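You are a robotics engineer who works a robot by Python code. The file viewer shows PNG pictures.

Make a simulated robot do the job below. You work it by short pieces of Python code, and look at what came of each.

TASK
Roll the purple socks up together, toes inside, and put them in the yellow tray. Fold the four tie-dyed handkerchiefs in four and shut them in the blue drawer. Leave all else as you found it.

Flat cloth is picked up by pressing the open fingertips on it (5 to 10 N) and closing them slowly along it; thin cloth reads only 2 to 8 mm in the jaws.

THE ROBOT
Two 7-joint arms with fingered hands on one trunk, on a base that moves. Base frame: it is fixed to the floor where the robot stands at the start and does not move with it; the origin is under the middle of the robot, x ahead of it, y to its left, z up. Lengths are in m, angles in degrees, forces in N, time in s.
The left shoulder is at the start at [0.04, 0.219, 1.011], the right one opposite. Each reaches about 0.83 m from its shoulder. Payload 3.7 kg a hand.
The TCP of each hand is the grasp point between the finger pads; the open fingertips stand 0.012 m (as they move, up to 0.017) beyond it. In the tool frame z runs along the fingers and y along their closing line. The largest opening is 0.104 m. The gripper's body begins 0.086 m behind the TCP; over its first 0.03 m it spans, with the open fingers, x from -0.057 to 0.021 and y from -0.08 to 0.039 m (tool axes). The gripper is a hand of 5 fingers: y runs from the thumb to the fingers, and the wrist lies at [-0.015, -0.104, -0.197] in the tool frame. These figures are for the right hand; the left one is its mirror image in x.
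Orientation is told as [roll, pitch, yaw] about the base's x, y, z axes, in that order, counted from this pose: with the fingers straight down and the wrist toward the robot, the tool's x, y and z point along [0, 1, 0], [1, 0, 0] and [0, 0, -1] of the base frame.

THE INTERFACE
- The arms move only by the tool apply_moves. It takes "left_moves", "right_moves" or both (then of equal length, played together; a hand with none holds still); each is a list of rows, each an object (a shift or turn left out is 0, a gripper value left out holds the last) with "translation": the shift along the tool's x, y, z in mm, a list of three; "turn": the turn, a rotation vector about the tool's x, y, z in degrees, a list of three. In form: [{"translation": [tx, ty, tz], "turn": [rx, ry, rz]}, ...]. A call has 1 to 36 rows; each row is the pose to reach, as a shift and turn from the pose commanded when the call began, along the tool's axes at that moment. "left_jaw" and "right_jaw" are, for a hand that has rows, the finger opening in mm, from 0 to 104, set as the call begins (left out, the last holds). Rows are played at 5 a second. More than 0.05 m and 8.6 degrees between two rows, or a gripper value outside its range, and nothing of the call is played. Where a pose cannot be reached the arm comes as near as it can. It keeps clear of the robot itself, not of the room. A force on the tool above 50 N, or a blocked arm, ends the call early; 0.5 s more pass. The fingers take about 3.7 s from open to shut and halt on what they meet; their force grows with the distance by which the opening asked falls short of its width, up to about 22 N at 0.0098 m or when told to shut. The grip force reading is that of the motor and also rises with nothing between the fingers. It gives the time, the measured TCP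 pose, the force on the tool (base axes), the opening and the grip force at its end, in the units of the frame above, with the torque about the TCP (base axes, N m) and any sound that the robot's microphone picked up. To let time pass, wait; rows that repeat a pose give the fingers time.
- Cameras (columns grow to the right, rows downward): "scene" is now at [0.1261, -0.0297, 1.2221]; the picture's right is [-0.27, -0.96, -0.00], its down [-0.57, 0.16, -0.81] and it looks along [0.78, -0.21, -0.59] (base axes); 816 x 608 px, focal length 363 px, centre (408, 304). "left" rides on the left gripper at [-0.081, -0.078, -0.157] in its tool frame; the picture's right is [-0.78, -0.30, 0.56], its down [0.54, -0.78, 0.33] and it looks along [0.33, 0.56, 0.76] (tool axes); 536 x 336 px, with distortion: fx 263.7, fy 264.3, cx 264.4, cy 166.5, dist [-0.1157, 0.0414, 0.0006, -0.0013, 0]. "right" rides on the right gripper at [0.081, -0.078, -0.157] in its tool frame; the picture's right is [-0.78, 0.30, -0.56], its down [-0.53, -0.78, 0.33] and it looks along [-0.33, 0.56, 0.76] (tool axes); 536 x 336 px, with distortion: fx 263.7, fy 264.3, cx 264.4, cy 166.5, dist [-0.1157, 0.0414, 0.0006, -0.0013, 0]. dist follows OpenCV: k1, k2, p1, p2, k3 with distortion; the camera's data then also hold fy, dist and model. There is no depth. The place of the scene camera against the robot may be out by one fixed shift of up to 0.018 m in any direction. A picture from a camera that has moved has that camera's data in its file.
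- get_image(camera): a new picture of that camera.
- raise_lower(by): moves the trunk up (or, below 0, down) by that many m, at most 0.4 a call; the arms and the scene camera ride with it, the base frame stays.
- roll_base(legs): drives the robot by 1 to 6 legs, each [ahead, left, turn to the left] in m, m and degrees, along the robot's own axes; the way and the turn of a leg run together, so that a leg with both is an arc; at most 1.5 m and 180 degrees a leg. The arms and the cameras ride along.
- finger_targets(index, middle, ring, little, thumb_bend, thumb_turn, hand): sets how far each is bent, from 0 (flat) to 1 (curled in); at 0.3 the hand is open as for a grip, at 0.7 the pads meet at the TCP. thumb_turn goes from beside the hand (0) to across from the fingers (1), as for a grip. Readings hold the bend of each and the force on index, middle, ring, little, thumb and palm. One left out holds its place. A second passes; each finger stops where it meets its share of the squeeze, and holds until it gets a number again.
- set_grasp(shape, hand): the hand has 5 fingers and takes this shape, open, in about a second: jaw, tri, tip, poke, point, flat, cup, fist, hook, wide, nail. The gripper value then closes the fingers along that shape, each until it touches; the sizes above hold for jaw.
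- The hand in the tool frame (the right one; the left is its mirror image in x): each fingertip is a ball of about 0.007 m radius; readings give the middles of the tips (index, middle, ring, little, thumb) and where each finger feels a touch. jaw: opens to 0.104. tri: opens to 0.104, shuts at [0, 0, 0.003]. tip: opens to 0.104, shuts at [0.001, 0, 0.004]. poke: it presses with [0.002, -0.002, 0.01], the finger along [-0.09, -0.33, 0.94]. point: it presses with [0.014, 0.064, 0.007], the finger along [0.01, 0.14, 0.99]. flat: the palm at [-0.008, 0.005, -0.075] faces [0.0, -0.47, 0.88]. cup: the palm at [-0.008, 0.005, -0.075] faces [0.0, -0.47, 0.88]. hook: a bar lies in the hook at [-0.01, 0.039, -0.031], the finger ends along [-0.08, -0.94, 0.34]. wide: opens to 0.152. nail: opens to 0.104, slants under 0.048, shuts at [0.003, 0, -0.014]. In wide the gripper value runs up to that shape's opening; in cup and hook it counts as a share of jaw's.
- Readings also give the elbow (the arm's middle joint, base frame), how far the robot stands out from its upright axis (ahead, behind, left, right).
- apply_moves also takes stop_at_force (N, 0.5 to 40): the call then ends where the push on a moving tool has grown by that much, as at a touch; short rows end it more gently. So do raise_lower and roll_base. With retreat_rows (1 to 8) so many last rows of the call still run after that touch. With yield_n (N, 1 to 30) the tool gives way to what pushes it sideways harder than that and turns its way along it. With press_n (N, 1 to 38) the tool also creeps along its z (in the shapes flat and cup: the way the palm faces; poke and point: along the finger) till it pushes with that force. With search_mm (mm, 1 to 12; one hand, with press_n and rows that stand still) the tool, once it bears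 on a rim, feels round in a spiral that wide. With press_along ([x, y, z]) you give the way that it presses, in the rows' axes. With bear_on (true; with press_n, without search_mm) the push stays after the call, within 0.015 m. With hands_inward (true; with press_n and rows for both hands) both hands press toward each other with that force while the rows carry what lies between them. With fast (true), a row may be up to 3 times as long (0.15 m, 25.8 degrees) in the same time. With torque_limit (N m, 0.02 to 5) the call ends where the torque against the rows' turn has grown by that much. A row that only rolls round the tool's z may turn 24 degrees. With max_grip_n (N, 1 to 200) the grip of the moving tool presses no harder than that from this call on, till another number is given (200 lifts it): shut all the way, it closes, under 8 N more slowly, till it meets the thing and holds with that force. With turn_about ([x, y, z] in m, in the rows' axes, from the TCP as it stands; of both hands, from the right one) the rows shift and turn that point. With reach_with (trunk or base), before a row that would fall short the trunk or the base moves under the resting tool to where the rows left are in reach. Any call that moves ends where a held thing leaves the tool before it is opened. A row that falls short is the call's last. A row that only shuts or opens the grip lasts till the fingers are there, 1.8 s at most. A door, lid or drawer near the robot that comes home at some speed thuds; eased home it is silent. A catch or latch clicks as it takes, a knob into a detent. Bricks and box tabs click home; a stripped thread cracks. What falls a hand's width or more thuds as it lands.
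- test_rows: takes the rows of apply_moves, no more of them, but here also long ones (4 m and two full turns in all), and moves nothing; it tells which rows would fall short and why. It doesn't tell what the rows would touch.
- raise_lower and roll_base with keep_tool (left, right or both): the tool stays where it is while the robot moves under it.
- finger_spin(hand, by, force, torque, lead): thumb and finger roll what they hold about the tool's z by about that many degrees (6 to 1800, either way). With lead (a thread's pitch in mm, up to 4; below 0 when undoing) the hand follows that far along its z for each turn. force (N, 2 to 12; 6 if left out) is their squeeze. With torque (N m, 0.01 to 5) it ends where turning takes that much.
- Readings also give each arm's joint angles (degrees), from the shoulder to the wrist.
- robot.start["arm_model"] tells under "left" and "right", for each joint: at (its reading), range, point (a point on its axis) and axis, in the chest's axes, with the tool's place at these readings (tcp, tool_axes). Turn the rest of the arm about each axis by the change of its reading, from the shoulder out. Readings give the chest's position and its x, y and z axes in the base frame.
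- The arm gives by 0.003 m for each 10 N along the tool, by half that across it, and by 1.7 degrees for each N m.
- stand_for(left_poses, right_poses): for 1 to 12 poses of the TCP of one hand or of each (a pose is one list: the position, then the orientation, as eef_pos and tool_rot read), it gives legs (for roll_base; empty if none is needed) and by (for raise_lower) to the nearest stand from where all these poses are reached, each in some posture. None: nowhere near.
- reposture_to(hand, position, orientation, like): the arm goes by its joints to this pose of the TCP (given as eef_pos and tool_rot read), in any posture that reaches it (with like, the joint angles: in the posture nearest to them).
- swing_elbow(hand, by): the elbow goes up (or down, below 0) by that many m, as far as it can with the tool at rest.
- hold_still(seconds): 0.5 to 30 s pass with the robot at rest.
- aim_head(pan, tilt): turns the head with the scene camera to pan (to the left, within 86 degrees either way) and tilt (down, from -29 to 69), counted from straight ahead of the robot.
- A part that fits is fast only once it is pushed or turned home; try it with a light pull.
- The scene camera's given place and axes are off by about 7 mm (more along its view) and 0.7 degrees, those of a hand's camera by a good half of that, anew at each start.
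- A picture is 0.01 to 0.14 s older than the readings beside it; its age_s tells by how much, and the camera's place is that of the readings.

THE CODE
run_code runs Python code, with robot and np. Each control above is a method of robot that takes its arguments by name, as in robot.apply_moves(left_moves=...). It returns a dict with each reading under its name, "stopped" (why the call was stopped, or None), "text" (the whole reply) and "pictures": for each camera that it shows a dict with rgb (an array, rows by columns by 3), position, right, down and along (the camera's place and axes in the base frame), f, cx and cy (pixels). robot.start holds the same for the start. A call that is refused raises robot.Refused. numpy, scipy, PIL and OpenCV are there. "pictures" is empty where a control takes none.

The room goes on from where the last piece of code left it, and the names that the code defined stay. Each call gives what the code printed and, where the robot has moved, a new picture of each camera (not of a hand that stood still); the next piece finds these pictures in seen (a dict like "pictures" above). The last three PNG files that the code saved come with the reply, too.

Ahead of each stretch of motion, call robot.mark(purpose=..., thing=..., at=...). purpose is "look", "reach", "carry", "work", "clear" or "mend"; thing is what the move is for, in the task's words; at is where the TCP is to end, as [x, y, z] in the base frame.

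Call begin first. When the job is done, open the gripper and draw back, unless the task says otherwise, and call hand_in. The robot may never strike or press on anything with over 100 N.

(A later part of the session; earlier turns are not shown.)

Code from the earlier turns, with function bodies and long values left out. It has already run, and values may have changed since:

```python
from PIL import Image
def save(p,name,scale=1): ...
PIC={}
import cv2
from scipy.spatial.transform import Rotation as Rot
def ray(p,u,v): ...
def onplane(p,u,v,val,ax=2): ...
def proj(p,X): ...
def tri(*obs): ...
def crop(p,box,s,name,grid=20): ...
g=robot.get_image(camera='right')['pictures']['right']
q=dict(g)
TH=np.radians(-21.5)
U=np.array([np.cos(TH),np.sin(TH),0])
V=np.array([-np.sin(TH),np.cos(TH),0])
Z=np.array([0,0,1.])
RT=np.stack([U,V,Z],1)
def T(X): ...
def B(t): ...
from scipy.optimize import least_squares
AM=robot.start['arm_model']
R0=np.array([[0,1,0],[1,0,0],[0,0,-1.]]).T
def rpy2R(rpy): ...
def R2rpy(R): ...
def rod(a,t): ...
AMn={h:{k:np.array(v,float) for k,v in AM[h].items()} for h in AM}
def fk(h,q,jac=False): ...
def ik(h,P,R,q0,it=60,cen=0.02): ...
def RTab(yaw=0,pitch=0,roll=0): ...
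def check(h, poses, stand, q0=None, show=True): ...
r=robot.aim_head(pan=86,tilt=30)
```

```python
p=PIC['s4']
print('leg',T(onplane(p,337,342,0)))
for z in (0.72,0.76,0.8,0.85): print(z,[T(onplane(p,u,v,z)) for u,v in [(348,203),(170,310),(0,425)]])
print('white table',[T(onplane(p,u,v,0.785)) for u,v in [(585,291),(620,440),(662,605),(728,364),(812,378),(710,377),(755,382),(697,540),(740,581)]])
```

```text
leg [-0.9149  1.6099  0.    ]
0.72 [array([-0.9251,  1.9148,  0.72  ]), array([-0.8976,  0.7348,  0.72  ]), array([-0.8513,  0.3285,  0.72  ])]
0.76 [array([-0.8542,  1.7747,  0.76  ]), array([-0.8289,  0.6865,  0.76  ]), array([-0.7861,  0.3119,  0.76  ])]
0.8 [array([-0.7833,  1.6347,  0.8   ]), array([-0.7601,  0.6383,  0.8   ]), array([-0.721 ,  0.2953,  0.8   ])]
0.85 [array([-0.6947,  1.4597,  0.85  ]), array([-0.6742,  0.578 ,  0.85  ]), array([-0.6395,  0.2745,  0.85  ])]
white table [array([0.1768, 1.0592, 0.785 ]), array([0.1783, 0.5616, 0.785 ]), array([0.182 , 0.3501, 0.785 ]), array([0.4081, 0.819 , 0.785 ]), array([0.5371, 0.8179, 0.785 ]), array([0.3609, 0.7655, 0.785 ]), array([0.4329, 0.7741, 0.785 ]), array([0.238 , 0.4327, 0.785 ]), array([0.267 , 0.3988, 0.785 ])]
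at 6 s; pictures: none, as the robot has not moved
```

```python
S={}
def upd(r):
    global S
    S.update({k:v for k,v in r.items() if k!='pictures'}); return r
def st(r=None,hands=('left','right')):
    if r is not None: upd(r)
    print('t',S['t'],'stopped:',S.get('stopped'))
    for h in hands:
        R=RT.T@rpy2R(S[h+'_tool_rot'])
        print(' ',h,'T',T(S[h+'_eef_pos']),'rpyT',np.round(R2rpy(R),1),'F',np.round(T(S[h+'_wrist_force']),1),'w',S[h+'_width'],'g',S[h+'_gripper_force'],'ff',S[h+'_finger forces'],'q',np.round(S[h+'_joint angles']).astype(int))
def base():
    x,y,hd=S['robot x, y, heading']; return T([x,y,0])[:2],hd+21.5,S['chest position'][2]
def leg_to(u,v,hd=0):
    x,y,h=S['robot x, y, heading'];d=(B([u,v,0])-[x,y,0]);d=rod(Z,-np.radians(h))@d
    th=np.radians(hd-21.5-h)
    M=np.eye(2) if abs(th)<1e-4 else np.array([[np.sin(th)/th,-(1-np.cos(th))/th],[(1-np.cos(th))/th,np.sin(th)/th]])
    a=np.linalg.solve(M,d[:2]);return [float(a[0]),float(a[1]),float(np.degrees(th))]
def pic(cam='scene',name=None):
    p=robot.get_image(camera=cam)['pictures'][cam]
    if name: PIC[name]=p
    return p
def mark(purpose,thing,t): robot.mark(purpose=purpose,thing=thing,at=[float(x) for x in B(t)])
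upd(r)
mark('reach','purple socks',(0.44,0.71,1.09))
upd(robot.aim_head(pan=0,tilt=45))
upd(robot.raise_lower(by=0.10))
L=leg_to(-0.06,0.58);print(L)
r=robot.roll_base(legs=[L]);st(r);print(base(),S['stands out'])
pic('scene','s5');pic('left','l5');pic('right','r5');
```

```text
[0.04822852406643661, 0.5848033556570167, -21.5]
t 13.5 stopped: None
  left T [0.4544 0.7063 1.087 ] rpyT [ 0.2  0.  -1. ] F [-0.1 -0.1  0.3] w 0.1036 g 0.2 ff [0.0, 0.2, 0.0, 0.0, 0.0, 0.0] q [  95   34  -63  103 -114  102 -121]
  right T [0.3403 0.2942 1.0875] rpyT [ 0.1 -0.1 -0.4] F [ 0.   0.4 -0.4] w 0.1036 g 0.1 ff [0.0, 0.0, 0.0, 0.0, 0.0, 0.0] q [  98   71  -60  125  -96   97 -129]
(array([-0.0604,  0.5822]), -0.6000000000000014, 1.1103) [0.59, 0.38, 0.46, 0.59]
at 14 s; pictures: scene, right, left
```

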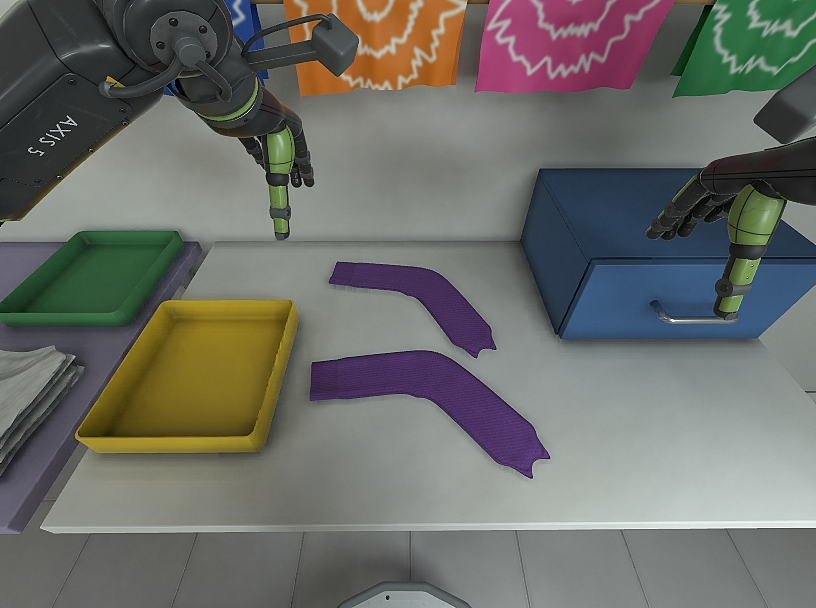

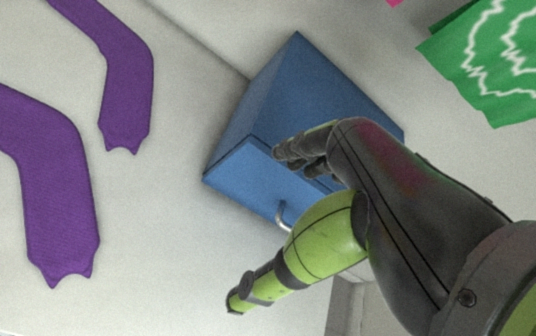

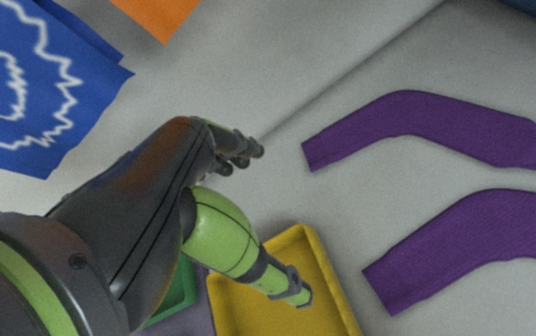

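```python
crop('s5',(290,240,590,490),4,'a.png');crop('l5',(280,70,536,330),4,'b.png');crop('r5',(0,0,320,300),4,'c.png')
```

```text
at 14 s; pictures: a.png, b.png, c.png
```

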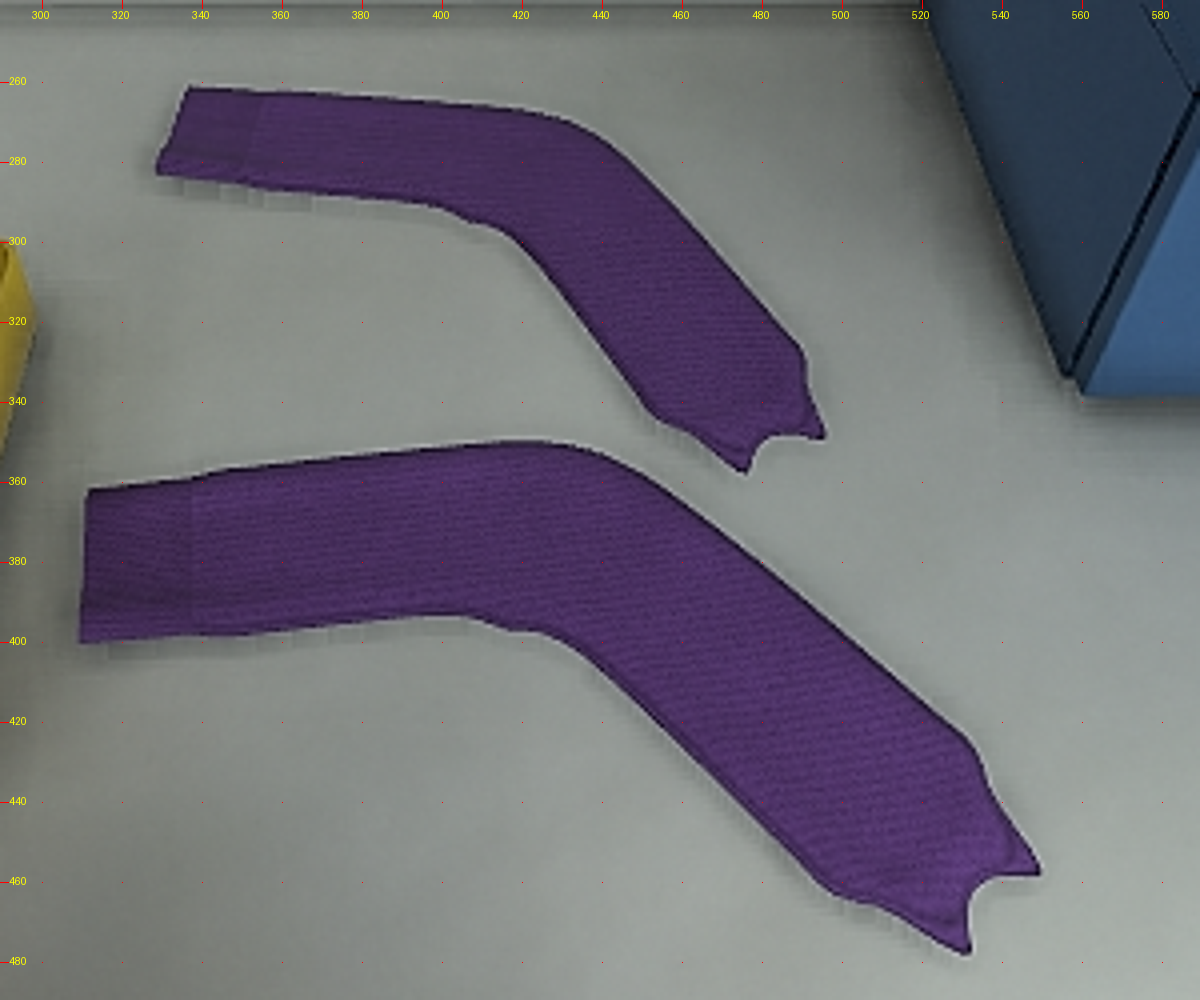

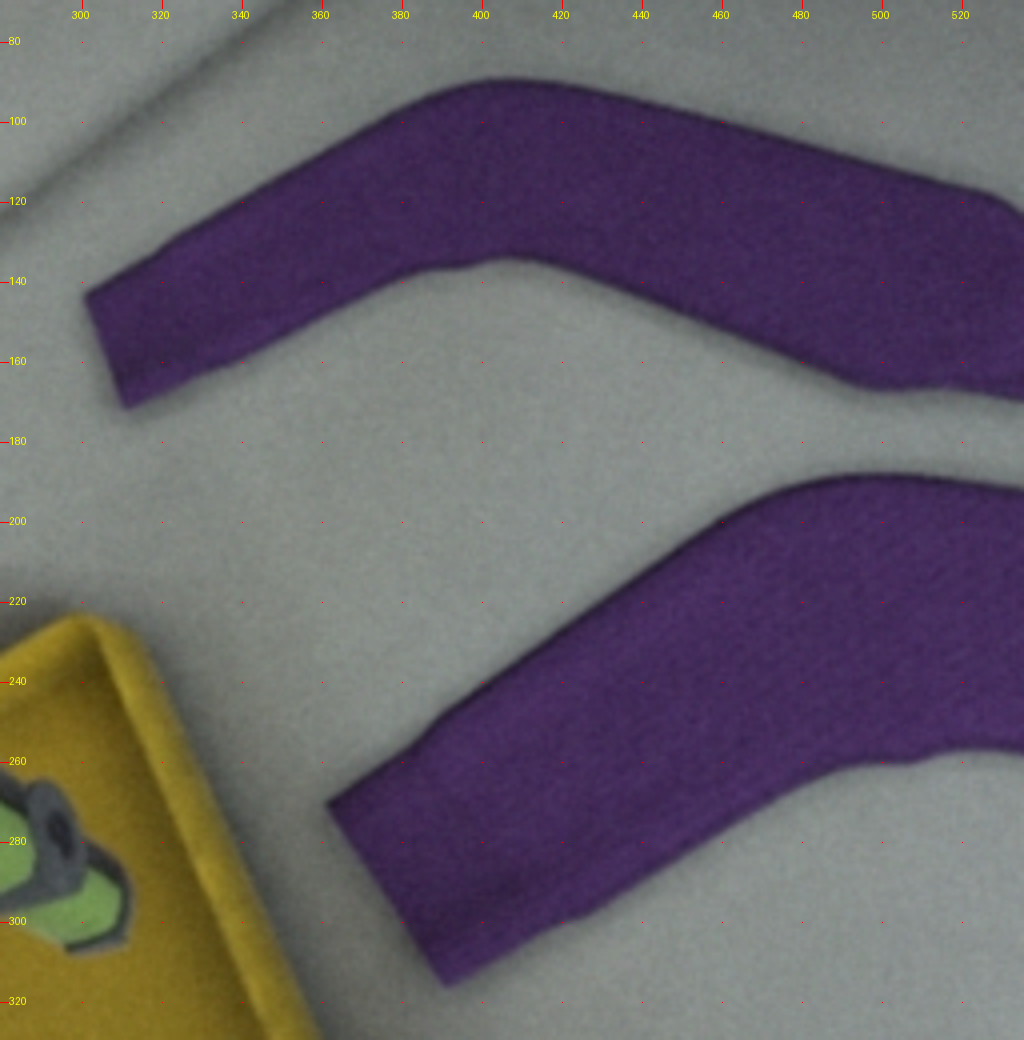

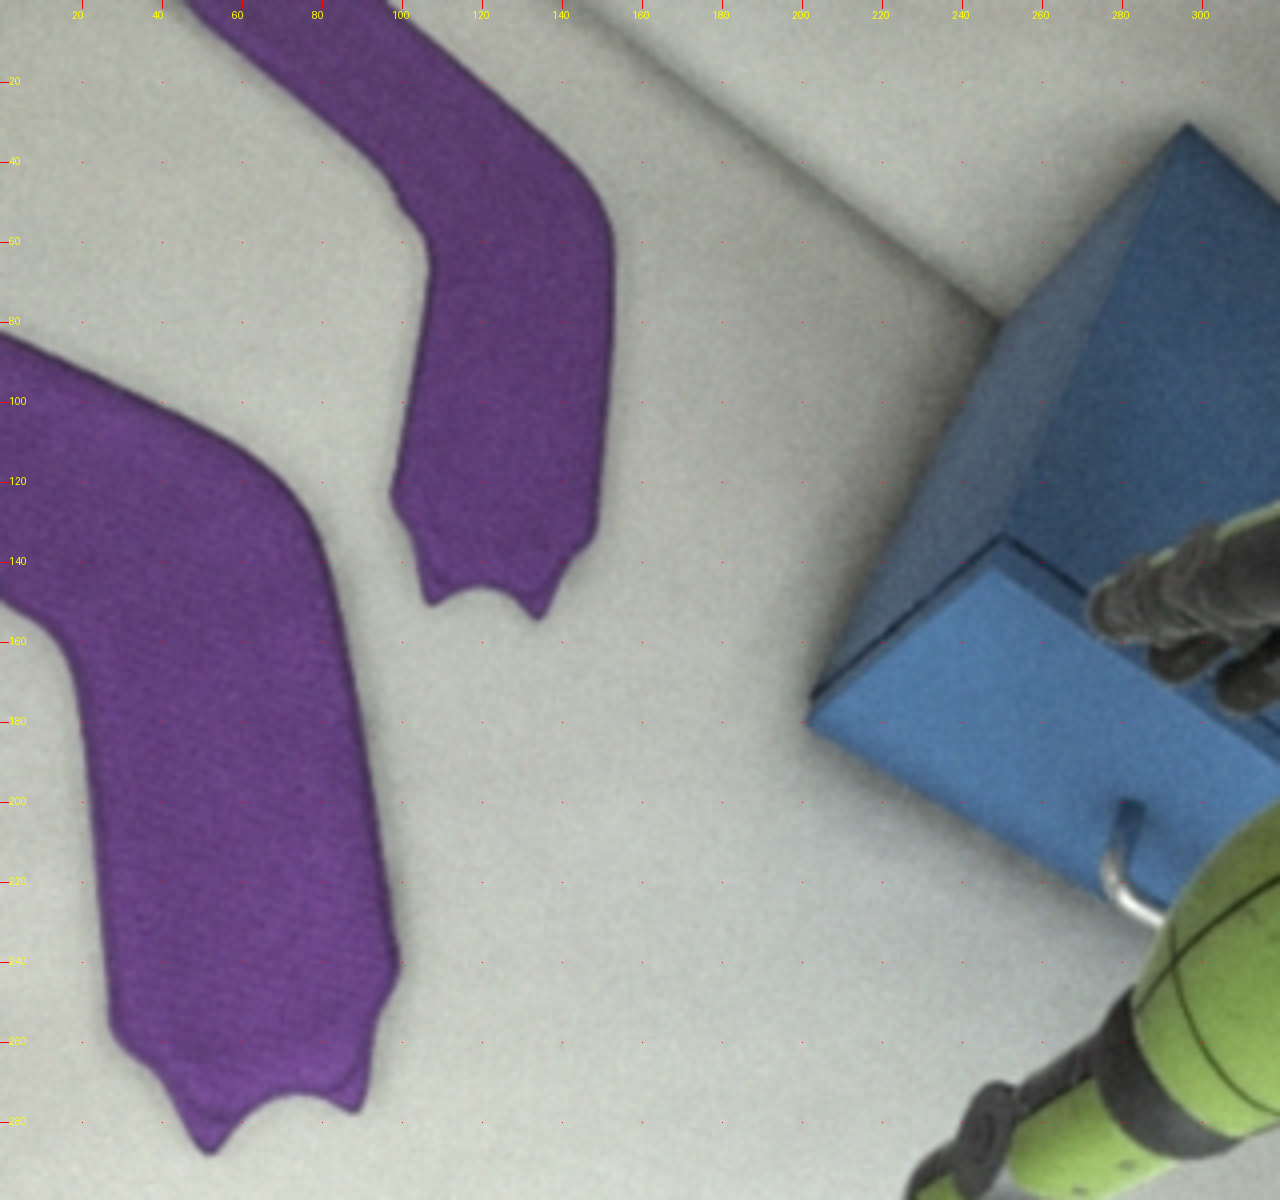

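```python
OBS={
'Atoe_in':[('s5',531.5,478),('s1',349.5,397),('s0',40,547),('r5',52,288),('s3',436,133)],
'Atoe_out':[('s5',549.5,458),('s1',377,401),('s0',90,522.5),('r5',89,277.5),('s3',465,143)],
'Btoe_in':[('s5',476,358),('s1',429,326),('s0',134,392),('r5',107,151),('s3',542,69)],
'Btoe_out':[('s5',496,349),('s1',451,332.5),('s0',165,385),('r5',134.5,154.5),('s3',568,83),('l0',278,230)],
'Acuff_in':[('s5',309.3,400),('s1',318.3,276.5),('l5',391,316.5),('s4',710,377)],
'Acuff_out':[('s5',311.3,362),('s1',344.5,265.3),('l5',361,270.5)],
'Bcuff_in':[('s5',328.3,283),('s1',412,240),('s0',66.5,300.5),('l5',311,172)],
'Bcuff_out':[('s5',336.5,261),('s1',434.5,234),('s0',99,282.5),('l5',300.5,143.5)],
'dFLb':[('s5',560.5,338.5),('s0',244.5,379),('s1',511.7,364),('l0',353.5,205.3),('r5',201,180),('s3',629,133)],
'dFLt':[('s5',593.5,264.5),('s0',209,286),('s1',533.5,273),('l0',290,159.5),('r5',247.5,142)],
'dBLt':[('s5',540,168.5),('s0',294,196),('s1',639,215),('s2',514,408),('r5',296.5,30)],
'dFRb':[('s5',758,339),('s0',480,399),('s1',799,565),('r0',154,208.5)],
'dBRt':[('s0',483.5,204),('r0',351,55),('s2',765,473)],
'dFRt':[('s0',497,305),('r0',205,159)],
'hL':[('s5',654,303),('s0',313,340),('s1',601,369),('l0',461,161),('r5',282,202)],
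'hR':[('s0',395,346),('s1',703,430),('r0',90,88)],
'gBL':[('s5',672,97),('s0',328,111.5),('s1',761,133),('s2',572.5,349.5),('r5',416,47)],
'gBR':[('s0',500,104),('s2',797,369),('r5',494,128)],
'pBR':[('s0',279,101),('s1',700,113),('s2',527.5,334.5)],
'pBL':[('s5',475,91),('s0',122,101),('s1',537,96),('s2',407,320)],
'oBL':[('s5',300,95),('s2',317.5,309),('s1',429,85),('l5',165,45)],
}
camof=lambda k:{'s':0,'l':1,'r':2}[k[0]]
def corr(p,c,cal):
    x=cal[c*6:c*6+6];Rm=np.stack([p['right'],p['down'],p['along']],1);q=dict(p)
    q['position']=np.array(p['position'])+Rm@x[:3]
    Rm=Rm@Rot.from_rotvec(x[3:]).as_matrix();q['right'],q['down'],q['along']=Rm.T
    return q
names=list(OBS)
def bundle(OBS,extra=None):
    names=list(OBS);X0=np.array([tri(*OBS[n])[0] for n in names])
    sig=np.r_[[.01,.01,.012],[.01]*3,[.004]*3,[.006]*3,[.004]*3,[.006]*3]
    def f(x):
        cal=x[:18];X=x[18:].reshape(-1,3);res=[cal/sig];cs={}
        for n,P in zip(names,X):
            for k,u,v in OBS[n]:
                if k not in cs: cs[k]=corr(PIC[k],camof(k),cal)
                res.append((proj(cs[k],P)[0]-[u,v])/1.0)
        zs=X[:8,2];res.append((zs-zs.mean())/0.002)
        return np.concatenate(res)
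    s=least_squares(f,np.r_[np.zeros(18),X0.ravel()],loss='soft_l1')
    return s.x[:18],dict(zip(names,s.x[18:].reshape(-1,3)))
CAL,PT=bundle(OBS)
print(CAL.reshape(3,6))
for n in names: print(n,T(PT[n]),[(k,np.round(proj(corr(PIC[k],camof(k),CAL),PT[n])[0]-[u,v],1).tolist()) for k,u,v in OBS[n]])
```

```text
[[-0.0042 -0.0054 -0.0074 -0.0112  0.0034 -0.0029]
 [-0.0134  0.0054 -0.0001 -0.0091 -0.0014  0.0007]
 [-0.0097 -0.0071 -0.0029 -0.009  -0.0096  0.003 ]]
Atoe_in [0.2332 0.4155 0.8021] [('s5', [0.0, -0.1]), ('s1', [0.1, -0.1]), ('s0', [0.4, -0.2]), ('r5', [-0.0, 0.5]), ('s3', [-1.0, -0.4])]
Atoe_out [0.2603 0.3836 0.8023] [('s5', [0.1, -0.6]), ('s1', [0.1, 0.2]), ('s0', [-0.2, -0.4]), ('r5', [0.3, 0.1]), ('s3', [-1.6, 0.2])]
Btoe_in [0.431  0.4632 0.8021] [('s5', [-0.0, -0.3]), ('s1', [0.1, 0.3]), ('s0', [-1.3, -0.0]), ('r5', [-0.1, 0.2]), ('s3', [0.9, 0.3])]
Btoe_out [0.4494 0.4253 0.8023] [('s5', [0.1, -0.1]), ('s1', [-0.1, 0.4]), ('s0', [-0.3, -0.6]), ('r5', [0.1, 0.4]), ('s3', [-0.5, -0.4]), ('l0', [0.4, -0.5])]
Acuff_in [0.3505 0.7363 0.8037] [('s5', [-0.5, -0.2]), ('s1', [0.6, 0.7]), ('l5', [0.2, -0.0]), ('s4', [-0.2, 0.0])]
Acuff_out [0.4237 0.7463 0.8024] [('s5', [-0.3, -0.4]), ('s1', [1.1, -0.1]), ('l5', [0.3, 0.6])]
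Bcuff_in [0.6226 0.7466 0.8041] [('s5', [-0.4, -0.6]), ('s1', [0.4, 0.1]), ('s0', [0.3, 1.1]), ('l5', [0.0, 0.4])]
Bcuff_out [0.6935 0.7386 0.8031] [('s5', [-0.2, 0.2]), ('s1', [0.4, -0.0]), ('s0', [0.2, -0.1]), ('l5', [0.1, 0.4])]
dFLb [0.4687 0.3068 0.8075] [('s5', [0.2, -0.2]), ('s0', [0.2, -0.1]), ('s1', [-0.2, -0.2]), ('l0', [-0.8, -0.3]), ('r5', [-0.0, 0.8]), ('s3', [-0.0, 0.5])]
dFLt [0.4712 0.3082 0.9759] [('s5', [0.7, -0.1]), ('s0', [-0.6, 0.1]), ('s1', [0.3, 0.4]), ('l0', [0.1, -0.3]), ('r5', [-0.7, -0.4])]
dBLt [0.7754 0.3092 0.9776] [('s5', [-0.2, 0.2]), ('s0', [0.1, 0.4]), ('s1', [-0.0, 0.1]), ('s2', [-0.3, -0.3]), ('r5', [0.7, -0.1])]
dFRb [ 0.4691 -0.0473  0.8089] [('s5', [-0.4, -2.0]), ('s0', [0.3, -0.4]), ('s1', [-0.1, 1.9]), ('r0', [-0.7, -0.8])]
dBRt [ 0.781  -0.0494  0.9761] [('s0', [0.2, 0.4]), ('r0', [0.6, -0.4]), ('s2', [-0.2, 0.4])]
dFRt [ 0.472  -0.0475  0.9749] [('s0', [0.9, 0.5]), ('r0', [-0.1, -0.6])]
hL [0.4675 0.1853 0.899 ] [('s5', [-0.5, -0.2]), ('s0', [-0.0, 1.0]), ('s1', [1.3, -0.6]), ('l0', [-0.2, 0.4]), ('r5', [0.3, 0.2])]
hR [0.4676 0.0747 0.8988] [('s0', [-0.1, 1.4]), ('s1', [0.3, -0.5]), ('r0', [0.1, -0.1])]
gBL [0.6571 0.1869 1.1442] [('s5', [-0.3, -0.1]), ('s0', [-0.0, -0.3]), ('s1', [0.1, 0.4]), ('s2', [-0.2, -0.8]), ('r5', [-0.1, 0.7])]
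gBR [ 0.6736 -0.041   1.1555] [('s0', [-0.2, -0.7]), ('s2', [0.1, 0.2]), ('r5', [-0.5, 0.1])]
pBR [0.6524 0.2505 1.1566] [('s0', [0.1, -0.7]), ('s1', [-0.2, 0.3]), ('s2', [0.1, 0.3])]
pBL [0.6571 0.4815 1.1515] [('s5', [0.0, 0.2]), ('s0', [0.0, -0.5]), ('s1', [-0.7, 0.2]), ('s2', [0.8, -0.0])]
oBL [0.6537 0.7383 1.147 ] [('s5', [0.3, 0.2]), ('s2', [0.5, 0.2]), ('s1', [-0.6, -0.0]), ('l5', [-0.4, -0.0])]
at 14 s; pictures: none, as the robot has not moved
```

```python
from PIL import ImageDraw
def tool(h): return np.array(S[h+'_eef_pos']),rpy2R(S[h+'_tool_rot'])
def tips(h):
    P,R=tool(h);return P+np.array(S[h+'_fingertips'])@R.T
def over(p,pts,box,s,name,cols=None,rad=None,grid=20):
    crop(p,box,s,name,grid);im=Image.open(name).convert('RGB');d=ImageDraw.Draw(im)
    for j,uv in enumerate(pts):
        for i,(u,v) in enumerate(np.atleast_2d(uv)):
            x,y=(u-box[0]+.5)*s,(v-box[1]+.5)*s;r=3 if rad is None else rad[j][i]*s
            d.ellipse([x-r,y-r,x+r,y+r],outline=(cols or ['red','cyan','yellow','white'])[j])
    im.save(name)
def rr(p,X): return 0.007*p['f']/((X-p['position'])@p['along'])
for k,h,box,nm in [('l5','left',(190,110,340,330),'a.png'),('r5','right',(200,110,350,330),'b.png')]:
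    p=PIC[k];q=corr(p,camof(k),CAL);X=tips(h)
    over(p,[proj(p,X),proj(q,X)],box,5,nm,rad=[rr(p,X),rr(q,X)]);print(proj(p,X),proj(q,X))
p=PIC['s5'];q=corr(p,0,CAL);X=np.vstack([tips('left'),tips('right')])
over(p,[proj(p,X),proj(q,X)],(230,130,790,340),3,'c.png',rad=[rr(p,X),rr(q,X)]);print(proj(p,X),proj(q,X))
```

```text
[[253.3336 152.4529]
 [239.3226 162.4629]
 [222.8357 170.1624]
 [194.6583 175.5503]
 [295.4408 297.5594]] [[269.5048 143.6661]
 [255.0075 153.8732]
 [238.2451 161.6899]
 [210.6405 166.8433]
 [317.1895 286.0895]]
[[276.3573 152.3119]
 [289.8116 161.8848]
 [306.5765 171.1043]
 [335.4665 175.512 ]
 [232.822  299.715 ]] [[290.0415 158.3802]
 [302.9822 167.5327]
 [319.3978 176.4911]
 [348.2884 181.0972]
 [251.7269 305.4325]]
[[315.0452 180.667 ]
 [302.7641 181.0171]
 [289.8517 178.0418]
 [273.0924 164.4208]
 [288.1352 229.9952]
 [664.3409 227.2411]
 [677.7133 227.6256]
 [695.3605 224.8184]
 [722.5914 209.5457]
 [739.8821 303.1588]] [[318.3478 181.7771]
 [306.1719 182.0531]
 [293.3985 179.0649]
 [276.959  165.6741]
 [292.779  231.672 ]
 [662.33   230.2355]
 [675.423  230.6301]
 [692.7151 227.9809]
 [719.4571 213.3227]
 [734.636  306.2234]]
at 14 s; pictures: a.png, b.png, c.png
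```

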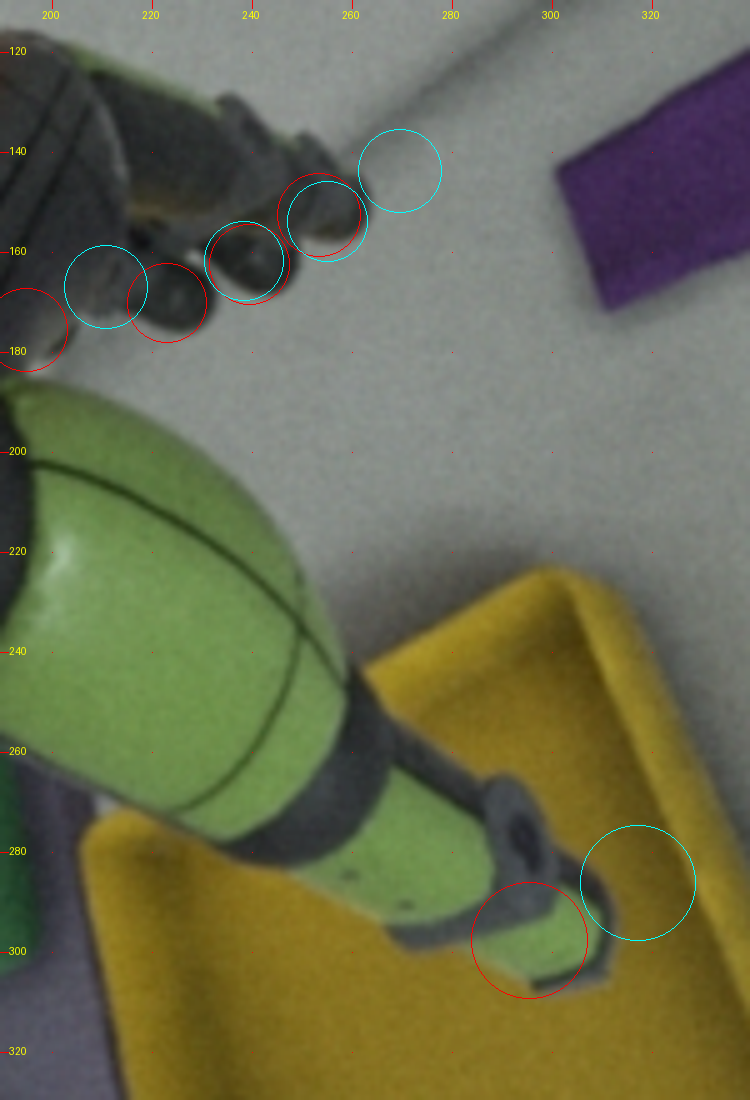

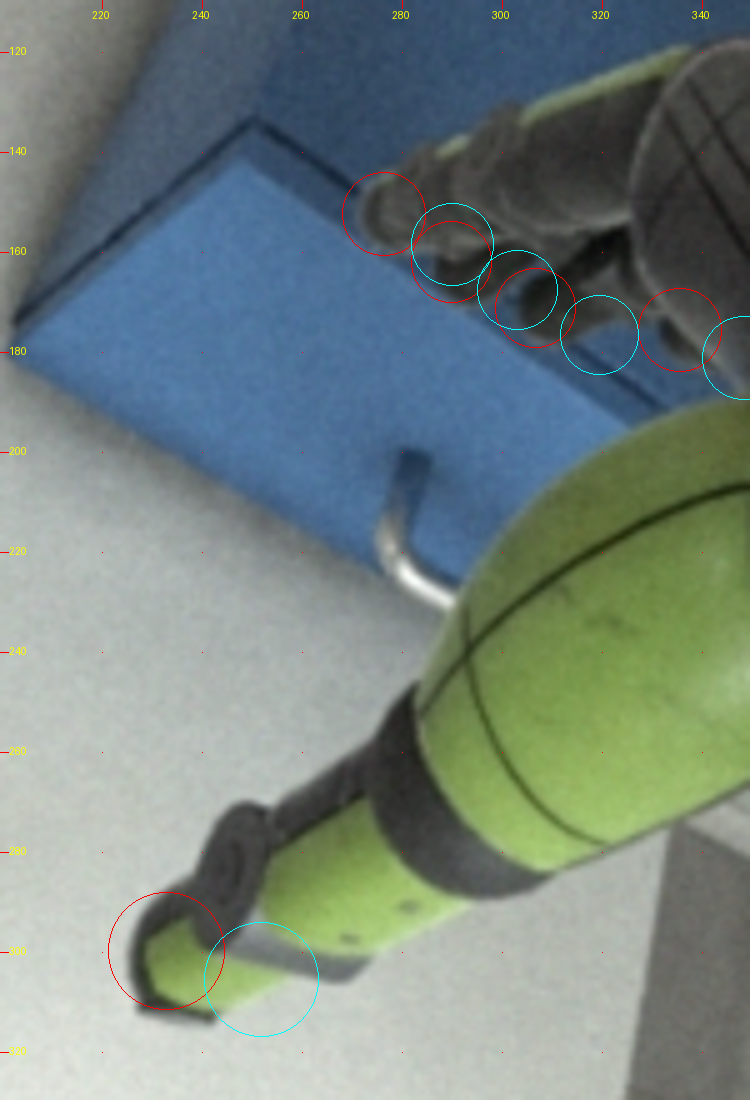

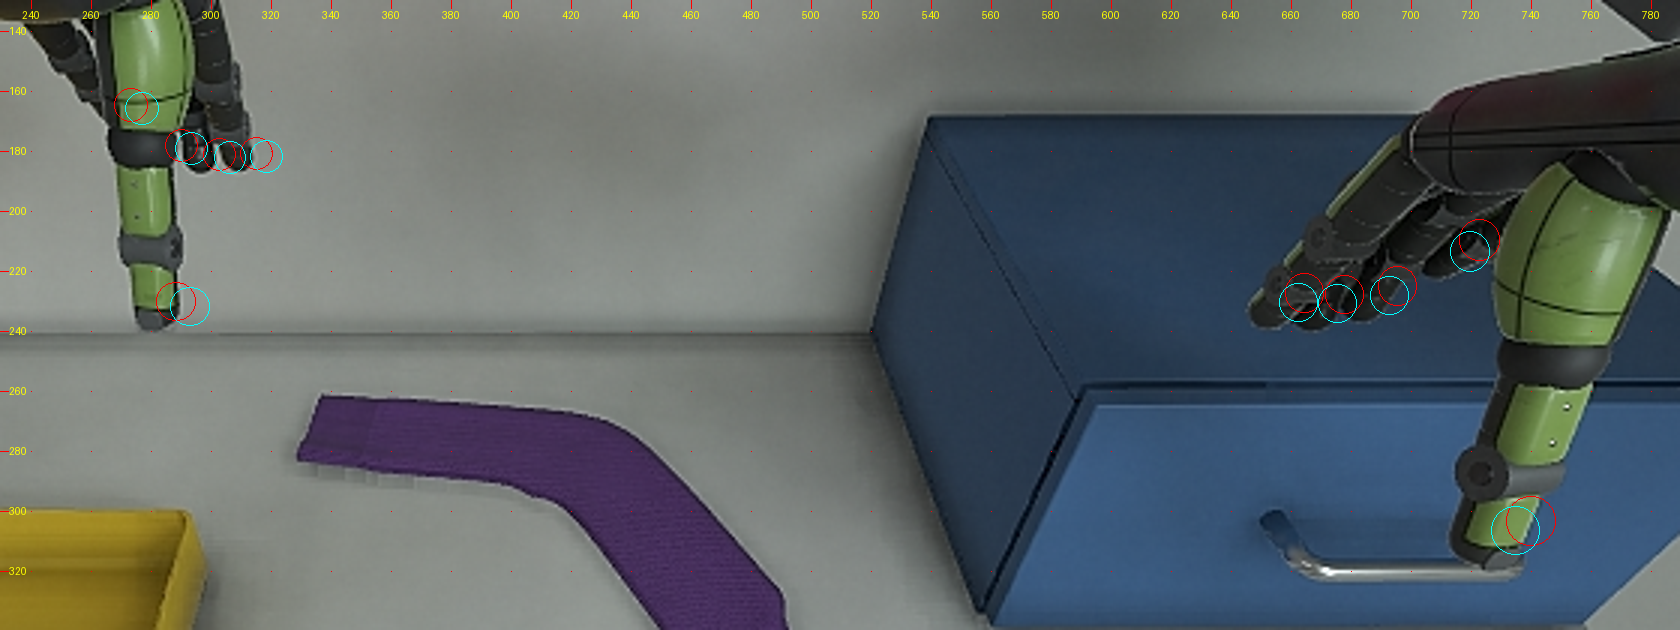

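```python
def tipsof(D,h): return np.array(D[h+'_eef_pos'])+np.array(D[h+'_fingertips'])@rpy2R(D[h+'_tool_rot']).T
S5=dict(S)
ANC=[('l5',S5,'left',0,255,150.5),('l5',S5,'left',1,241,160.5),('l5',S5,'left',2,224.5,169),('l5',S5,'left',4,300,296.5),
('r5',S5,'right',0,279.5,152),('r5',S5,'right',1,293,162.5),('r5',S5,'right',2,310,170),('r5',S5,'right',4,237,301),
('s5',S5,'left',0,308,180),('s5',S5,'left',1,296,181),('s5',S5,'left',4,281,232),('s5',S5,'right',0,654,232),('s5',S5,'right',1,667,233),('s5',S5,'right',2,684,231),('s5',S5,'right',4,727,308),
('s0',robot.start,'left',0,191,273),('s0',robot.start,'left',1,176,275),('s0',robot.start,'left',4,159,333),('s0',robot.start,'right',0,522,275),('s0',robot.start,'right',4,586,335)]
HD={k:(0. if k[1] in '01234' else S5['robot x, y, heading'][2]) for k in PIC}
def corr2(p,c,cal,hd):
    q=corr(p,c,cal)
    if c==0: q['position']=q['position']+rod(Z,np.radians(hd))@cal[18:21]
    return q
names=list(OBS);X0=np.array([PT[n] for n in names])
sig=np.r_[[.005,.005,.008],[.01]*3,[.003]*3,[.006]*3,[.003]*3,[.006]*3,[.008]*3,[.003]*6,[.004,.004,.002,.003,.003,.004]]
c5=np.array(S5['chest position'])
def cams(x):
    cs={}
    for k in ['s0','s1','s2','s3','s4','s5','l0','l5','r0','r5']:
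        q=corr2(PIC[k],camof(k),x,HD[k])
        if k[0]!='s': q['position']=q['position']+rod(Z,np.radians(HD[k]))@(x[21:24] if k[0]=='l' else x[24:27])
        if k[1]!='5':
            Rb=Rot.from_rotvec(x[30:33]).as_matrix();q['position']=Rb@(q['position']-[0,0,1])+[0,0,1]+x[27:30]
            for a in('right','down','along'):q[a]=Rb@q[a]
        cs[k]=q
    return cs
def f(x):
    X=x[33:].reshape(-1,3);res=[x[:33]/sig];cs=cams(x)
    for n,P in zip(names,X):
        for k,u,v in OBS[n]: res.append((proj(cs[k],P)[0]-[u,v])/0.8)
    for k,D,h,i,u,v in ANC:
        P=tipsof(D,h)[i];q=corr2(PIC[k],camof(k),x,HD[k])
        if k[0]=='s':P=P+rod(Z,np.radians(HD[k]))@(x[21:24] if h=='left' else x[24:27])
        res.append((proj(q,P)[0]-[u,v])/1.2)
    zs=X[:8,2];res.append((zs-zs.mean())/0.002)
    return np.concatenate(res)
s=least_squares(f,np.r_[np.zeros(33),X0.ravel()],loss='soft_l1')
CAL=s.x[:33];PT=dict(zip(names,s.x[33:].reshape(-1,3)));print(CAL.reshape(-1,3),s.cost)
for n in names: print(n,T(PT[n]))
print(np.round(f(s.x)[-48:-8].reshape(-1,2)*1.2,1).tolist())
def pic(cam='scene',name=None):
    p=robot.get_image(camera=cam)['pictures'][cam]
    p=corr2(p,camof(cam),CAL,S['robot x, y, heading'][2])
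    if name: PIC[name]=p
    return p
```

```text
[[-0.0042 -0.0056 -0.008 ]
 [-0.0104  0.0019 -0.0035]
 [-0.0018 -0.0002  0.0003]
 [-0.0063 -0.0026  0.0004]
 [-0.0009 -0.0017  0.001 ]
 [-0.0064 -0.0089  0.004 ]
 [ 0.0022 -0.0113 -0.0022]
 [-0.0001  0.0015  0.0021]
 [ 0.0002  0.0003 -0.0016]
 [-0.0036  0.0032  0.0003]
 [-0.0032 -0.     -0.0036]] 40.12003828191365
Atoe_in [0.2353 0.4051 0.8014]
Atoe_out [0.2623 0.3733 0.8015]
Btoe_in [0.4331 0.4529 0.8009]
Btoe_out [0.4517 0.4151 0.8009]
Acuff_in [0.3529 0.7255 0.8021]
Acuff_out [0.4259 0.7357 0.8008]
Bcuff_in [0.6249 0.7358 0.8026]
Bcuff_out [0.696  0.7279 0.8016]
dFLb [0.4707 0.2968 0.8065]
dFLt [0.4722 0.298  0.9753]
dBLt [0.7775 0.2991 0.9767]
dFRb [ 0.4709 -0.057   0.8079]
dBRt [ 0.7826 -0.0596  0.9761]
dFRt [ 0.4718 -0.057   0.9755]
hL [0.4686 0.1758 0.8985]
hR [0.4686 0.0651 0.8984]
gBL [0.6578 0.1773 1.1435]
gBR [ 0.6737 -0.0503  1.1554]
pBR [0.6526 0.2407 1.1558]
pBL [0.6581 0.4713 1.1503]
oBL [0.6556 0.728  1.145 ]
[[1.1, 0.5], [1.0, 0.5], [1.0, -0.2], [-1.0, -0.3], [0.3, 0.6], [0.3, -0.4], [0.1, 1.3], [0.0, 0.2], [0.5, 0.1], [0.3, -0.7], [-0.5, -2.0], [-0.7, -0.5], [-0.5, -1.2], [-0.2, -1.8], [-3.5, 0.0], [-0.8, 0.1], [0.2, 0.2], [-0.4, -0.1], [0.6, 1.0], [1.1, 0.2]]
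at 14 s; pictures: none, as the robot has not moved
```

```python
ZT=0.800
def top(p,ur,vr,z,name,ppm=1500,marks=None,gain=1.0,step=0.05,ret=False):
    if isinstance(p,str):p=PIC[p]
    H=int((ur[1]-ur[0])*ppm);W=int((vr[1]-vr[0])*ppm)
    uu,vv=np.meshgrid(ur[1]-np.arange(H)/ppm,vr[1]-np.arange(W)/ppm,indexing='ij')
    X=B(np.stack([uu.ravel(),vv.ravel(),np.full(uu.size,z)],1))-p['position']
    c=np.stack([X@p['right'],X@p['down'],X@p['along']],1);x=c[:,0]/c[:,2];y=c[:,1]/c[:,2];bad=c[:,2]<0.01
    if 'dist' in p:
        k1,k2,p1,p2,_=p['dist'];r2=x*x+y*y;fd=1+k1*r2+k2*r2*r2
        x,y=x*fd+2*p1*x*y+p2*(r2+2*x*x),y*fd+p1*(r2+2*y*y)+2*p2*x*y
    mx=(x*p['f']+p['cx']);my=(y*p.get('fy',p['f'])+p['cy']);mx[bad]=-10
    im=cv2.remap(p['rgb'],mx.reshape(H,W).astype(np.float32),my.reshape(H,W).astype(np.float32),cv2.INTER_CUBIC)
    if ret: return im,uu,vv
    im=Image.fromarray(np.clip(im*gain,0,255).astype(np.uint8));d=ImageDraw.Draw(im)
    us=np.arange(np.ceil(ur[0]/step),ur[1]/step)*step;vs=np.arange(np.ceil(vr[0]/step),vr[1]/step)*step
    for u in us: d.text((2,(ur[1]-u)*ppm-5),'%.2f'%u,fill=(255,255,0))
    for v in vs: d.text(((vr[1]-v)*ppm-10,2),'%.2f'%v,fill=(255,255,0))
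    for u in us:
        for v in vs:
            x,y=(vr[1]-v)*ppm,(ur[1]-u)*ppm;d.line([x-3,y,x+3,y],fill=(255,80,80));d.line([x,y-3,x,y+3],fill=(255,80,80))
    for m in (marks if marks is not None else []):
        x,y=(vr[1]-m[1])*ppm,(ur[1]-m[0])*ppm;d.ellipse([x-4,y-4,x+4,y+4],outline=(0,255,255))
    if name: im.save(name)
    return im
p=pic('scene','s5c')
top(p,(0.14,0.8),(0.25,1.08),0.802,'a.png')
top(pic('left','l5c'),(0.14,0.8),(0.25,1.08),0.802,'b.png')
top(pic('right','r5c'),(0.14,0.8),(0.25,1.08),0.802,'c.png');
```

```text
at 14 s; pictures: a.png, b.png, c.png
```

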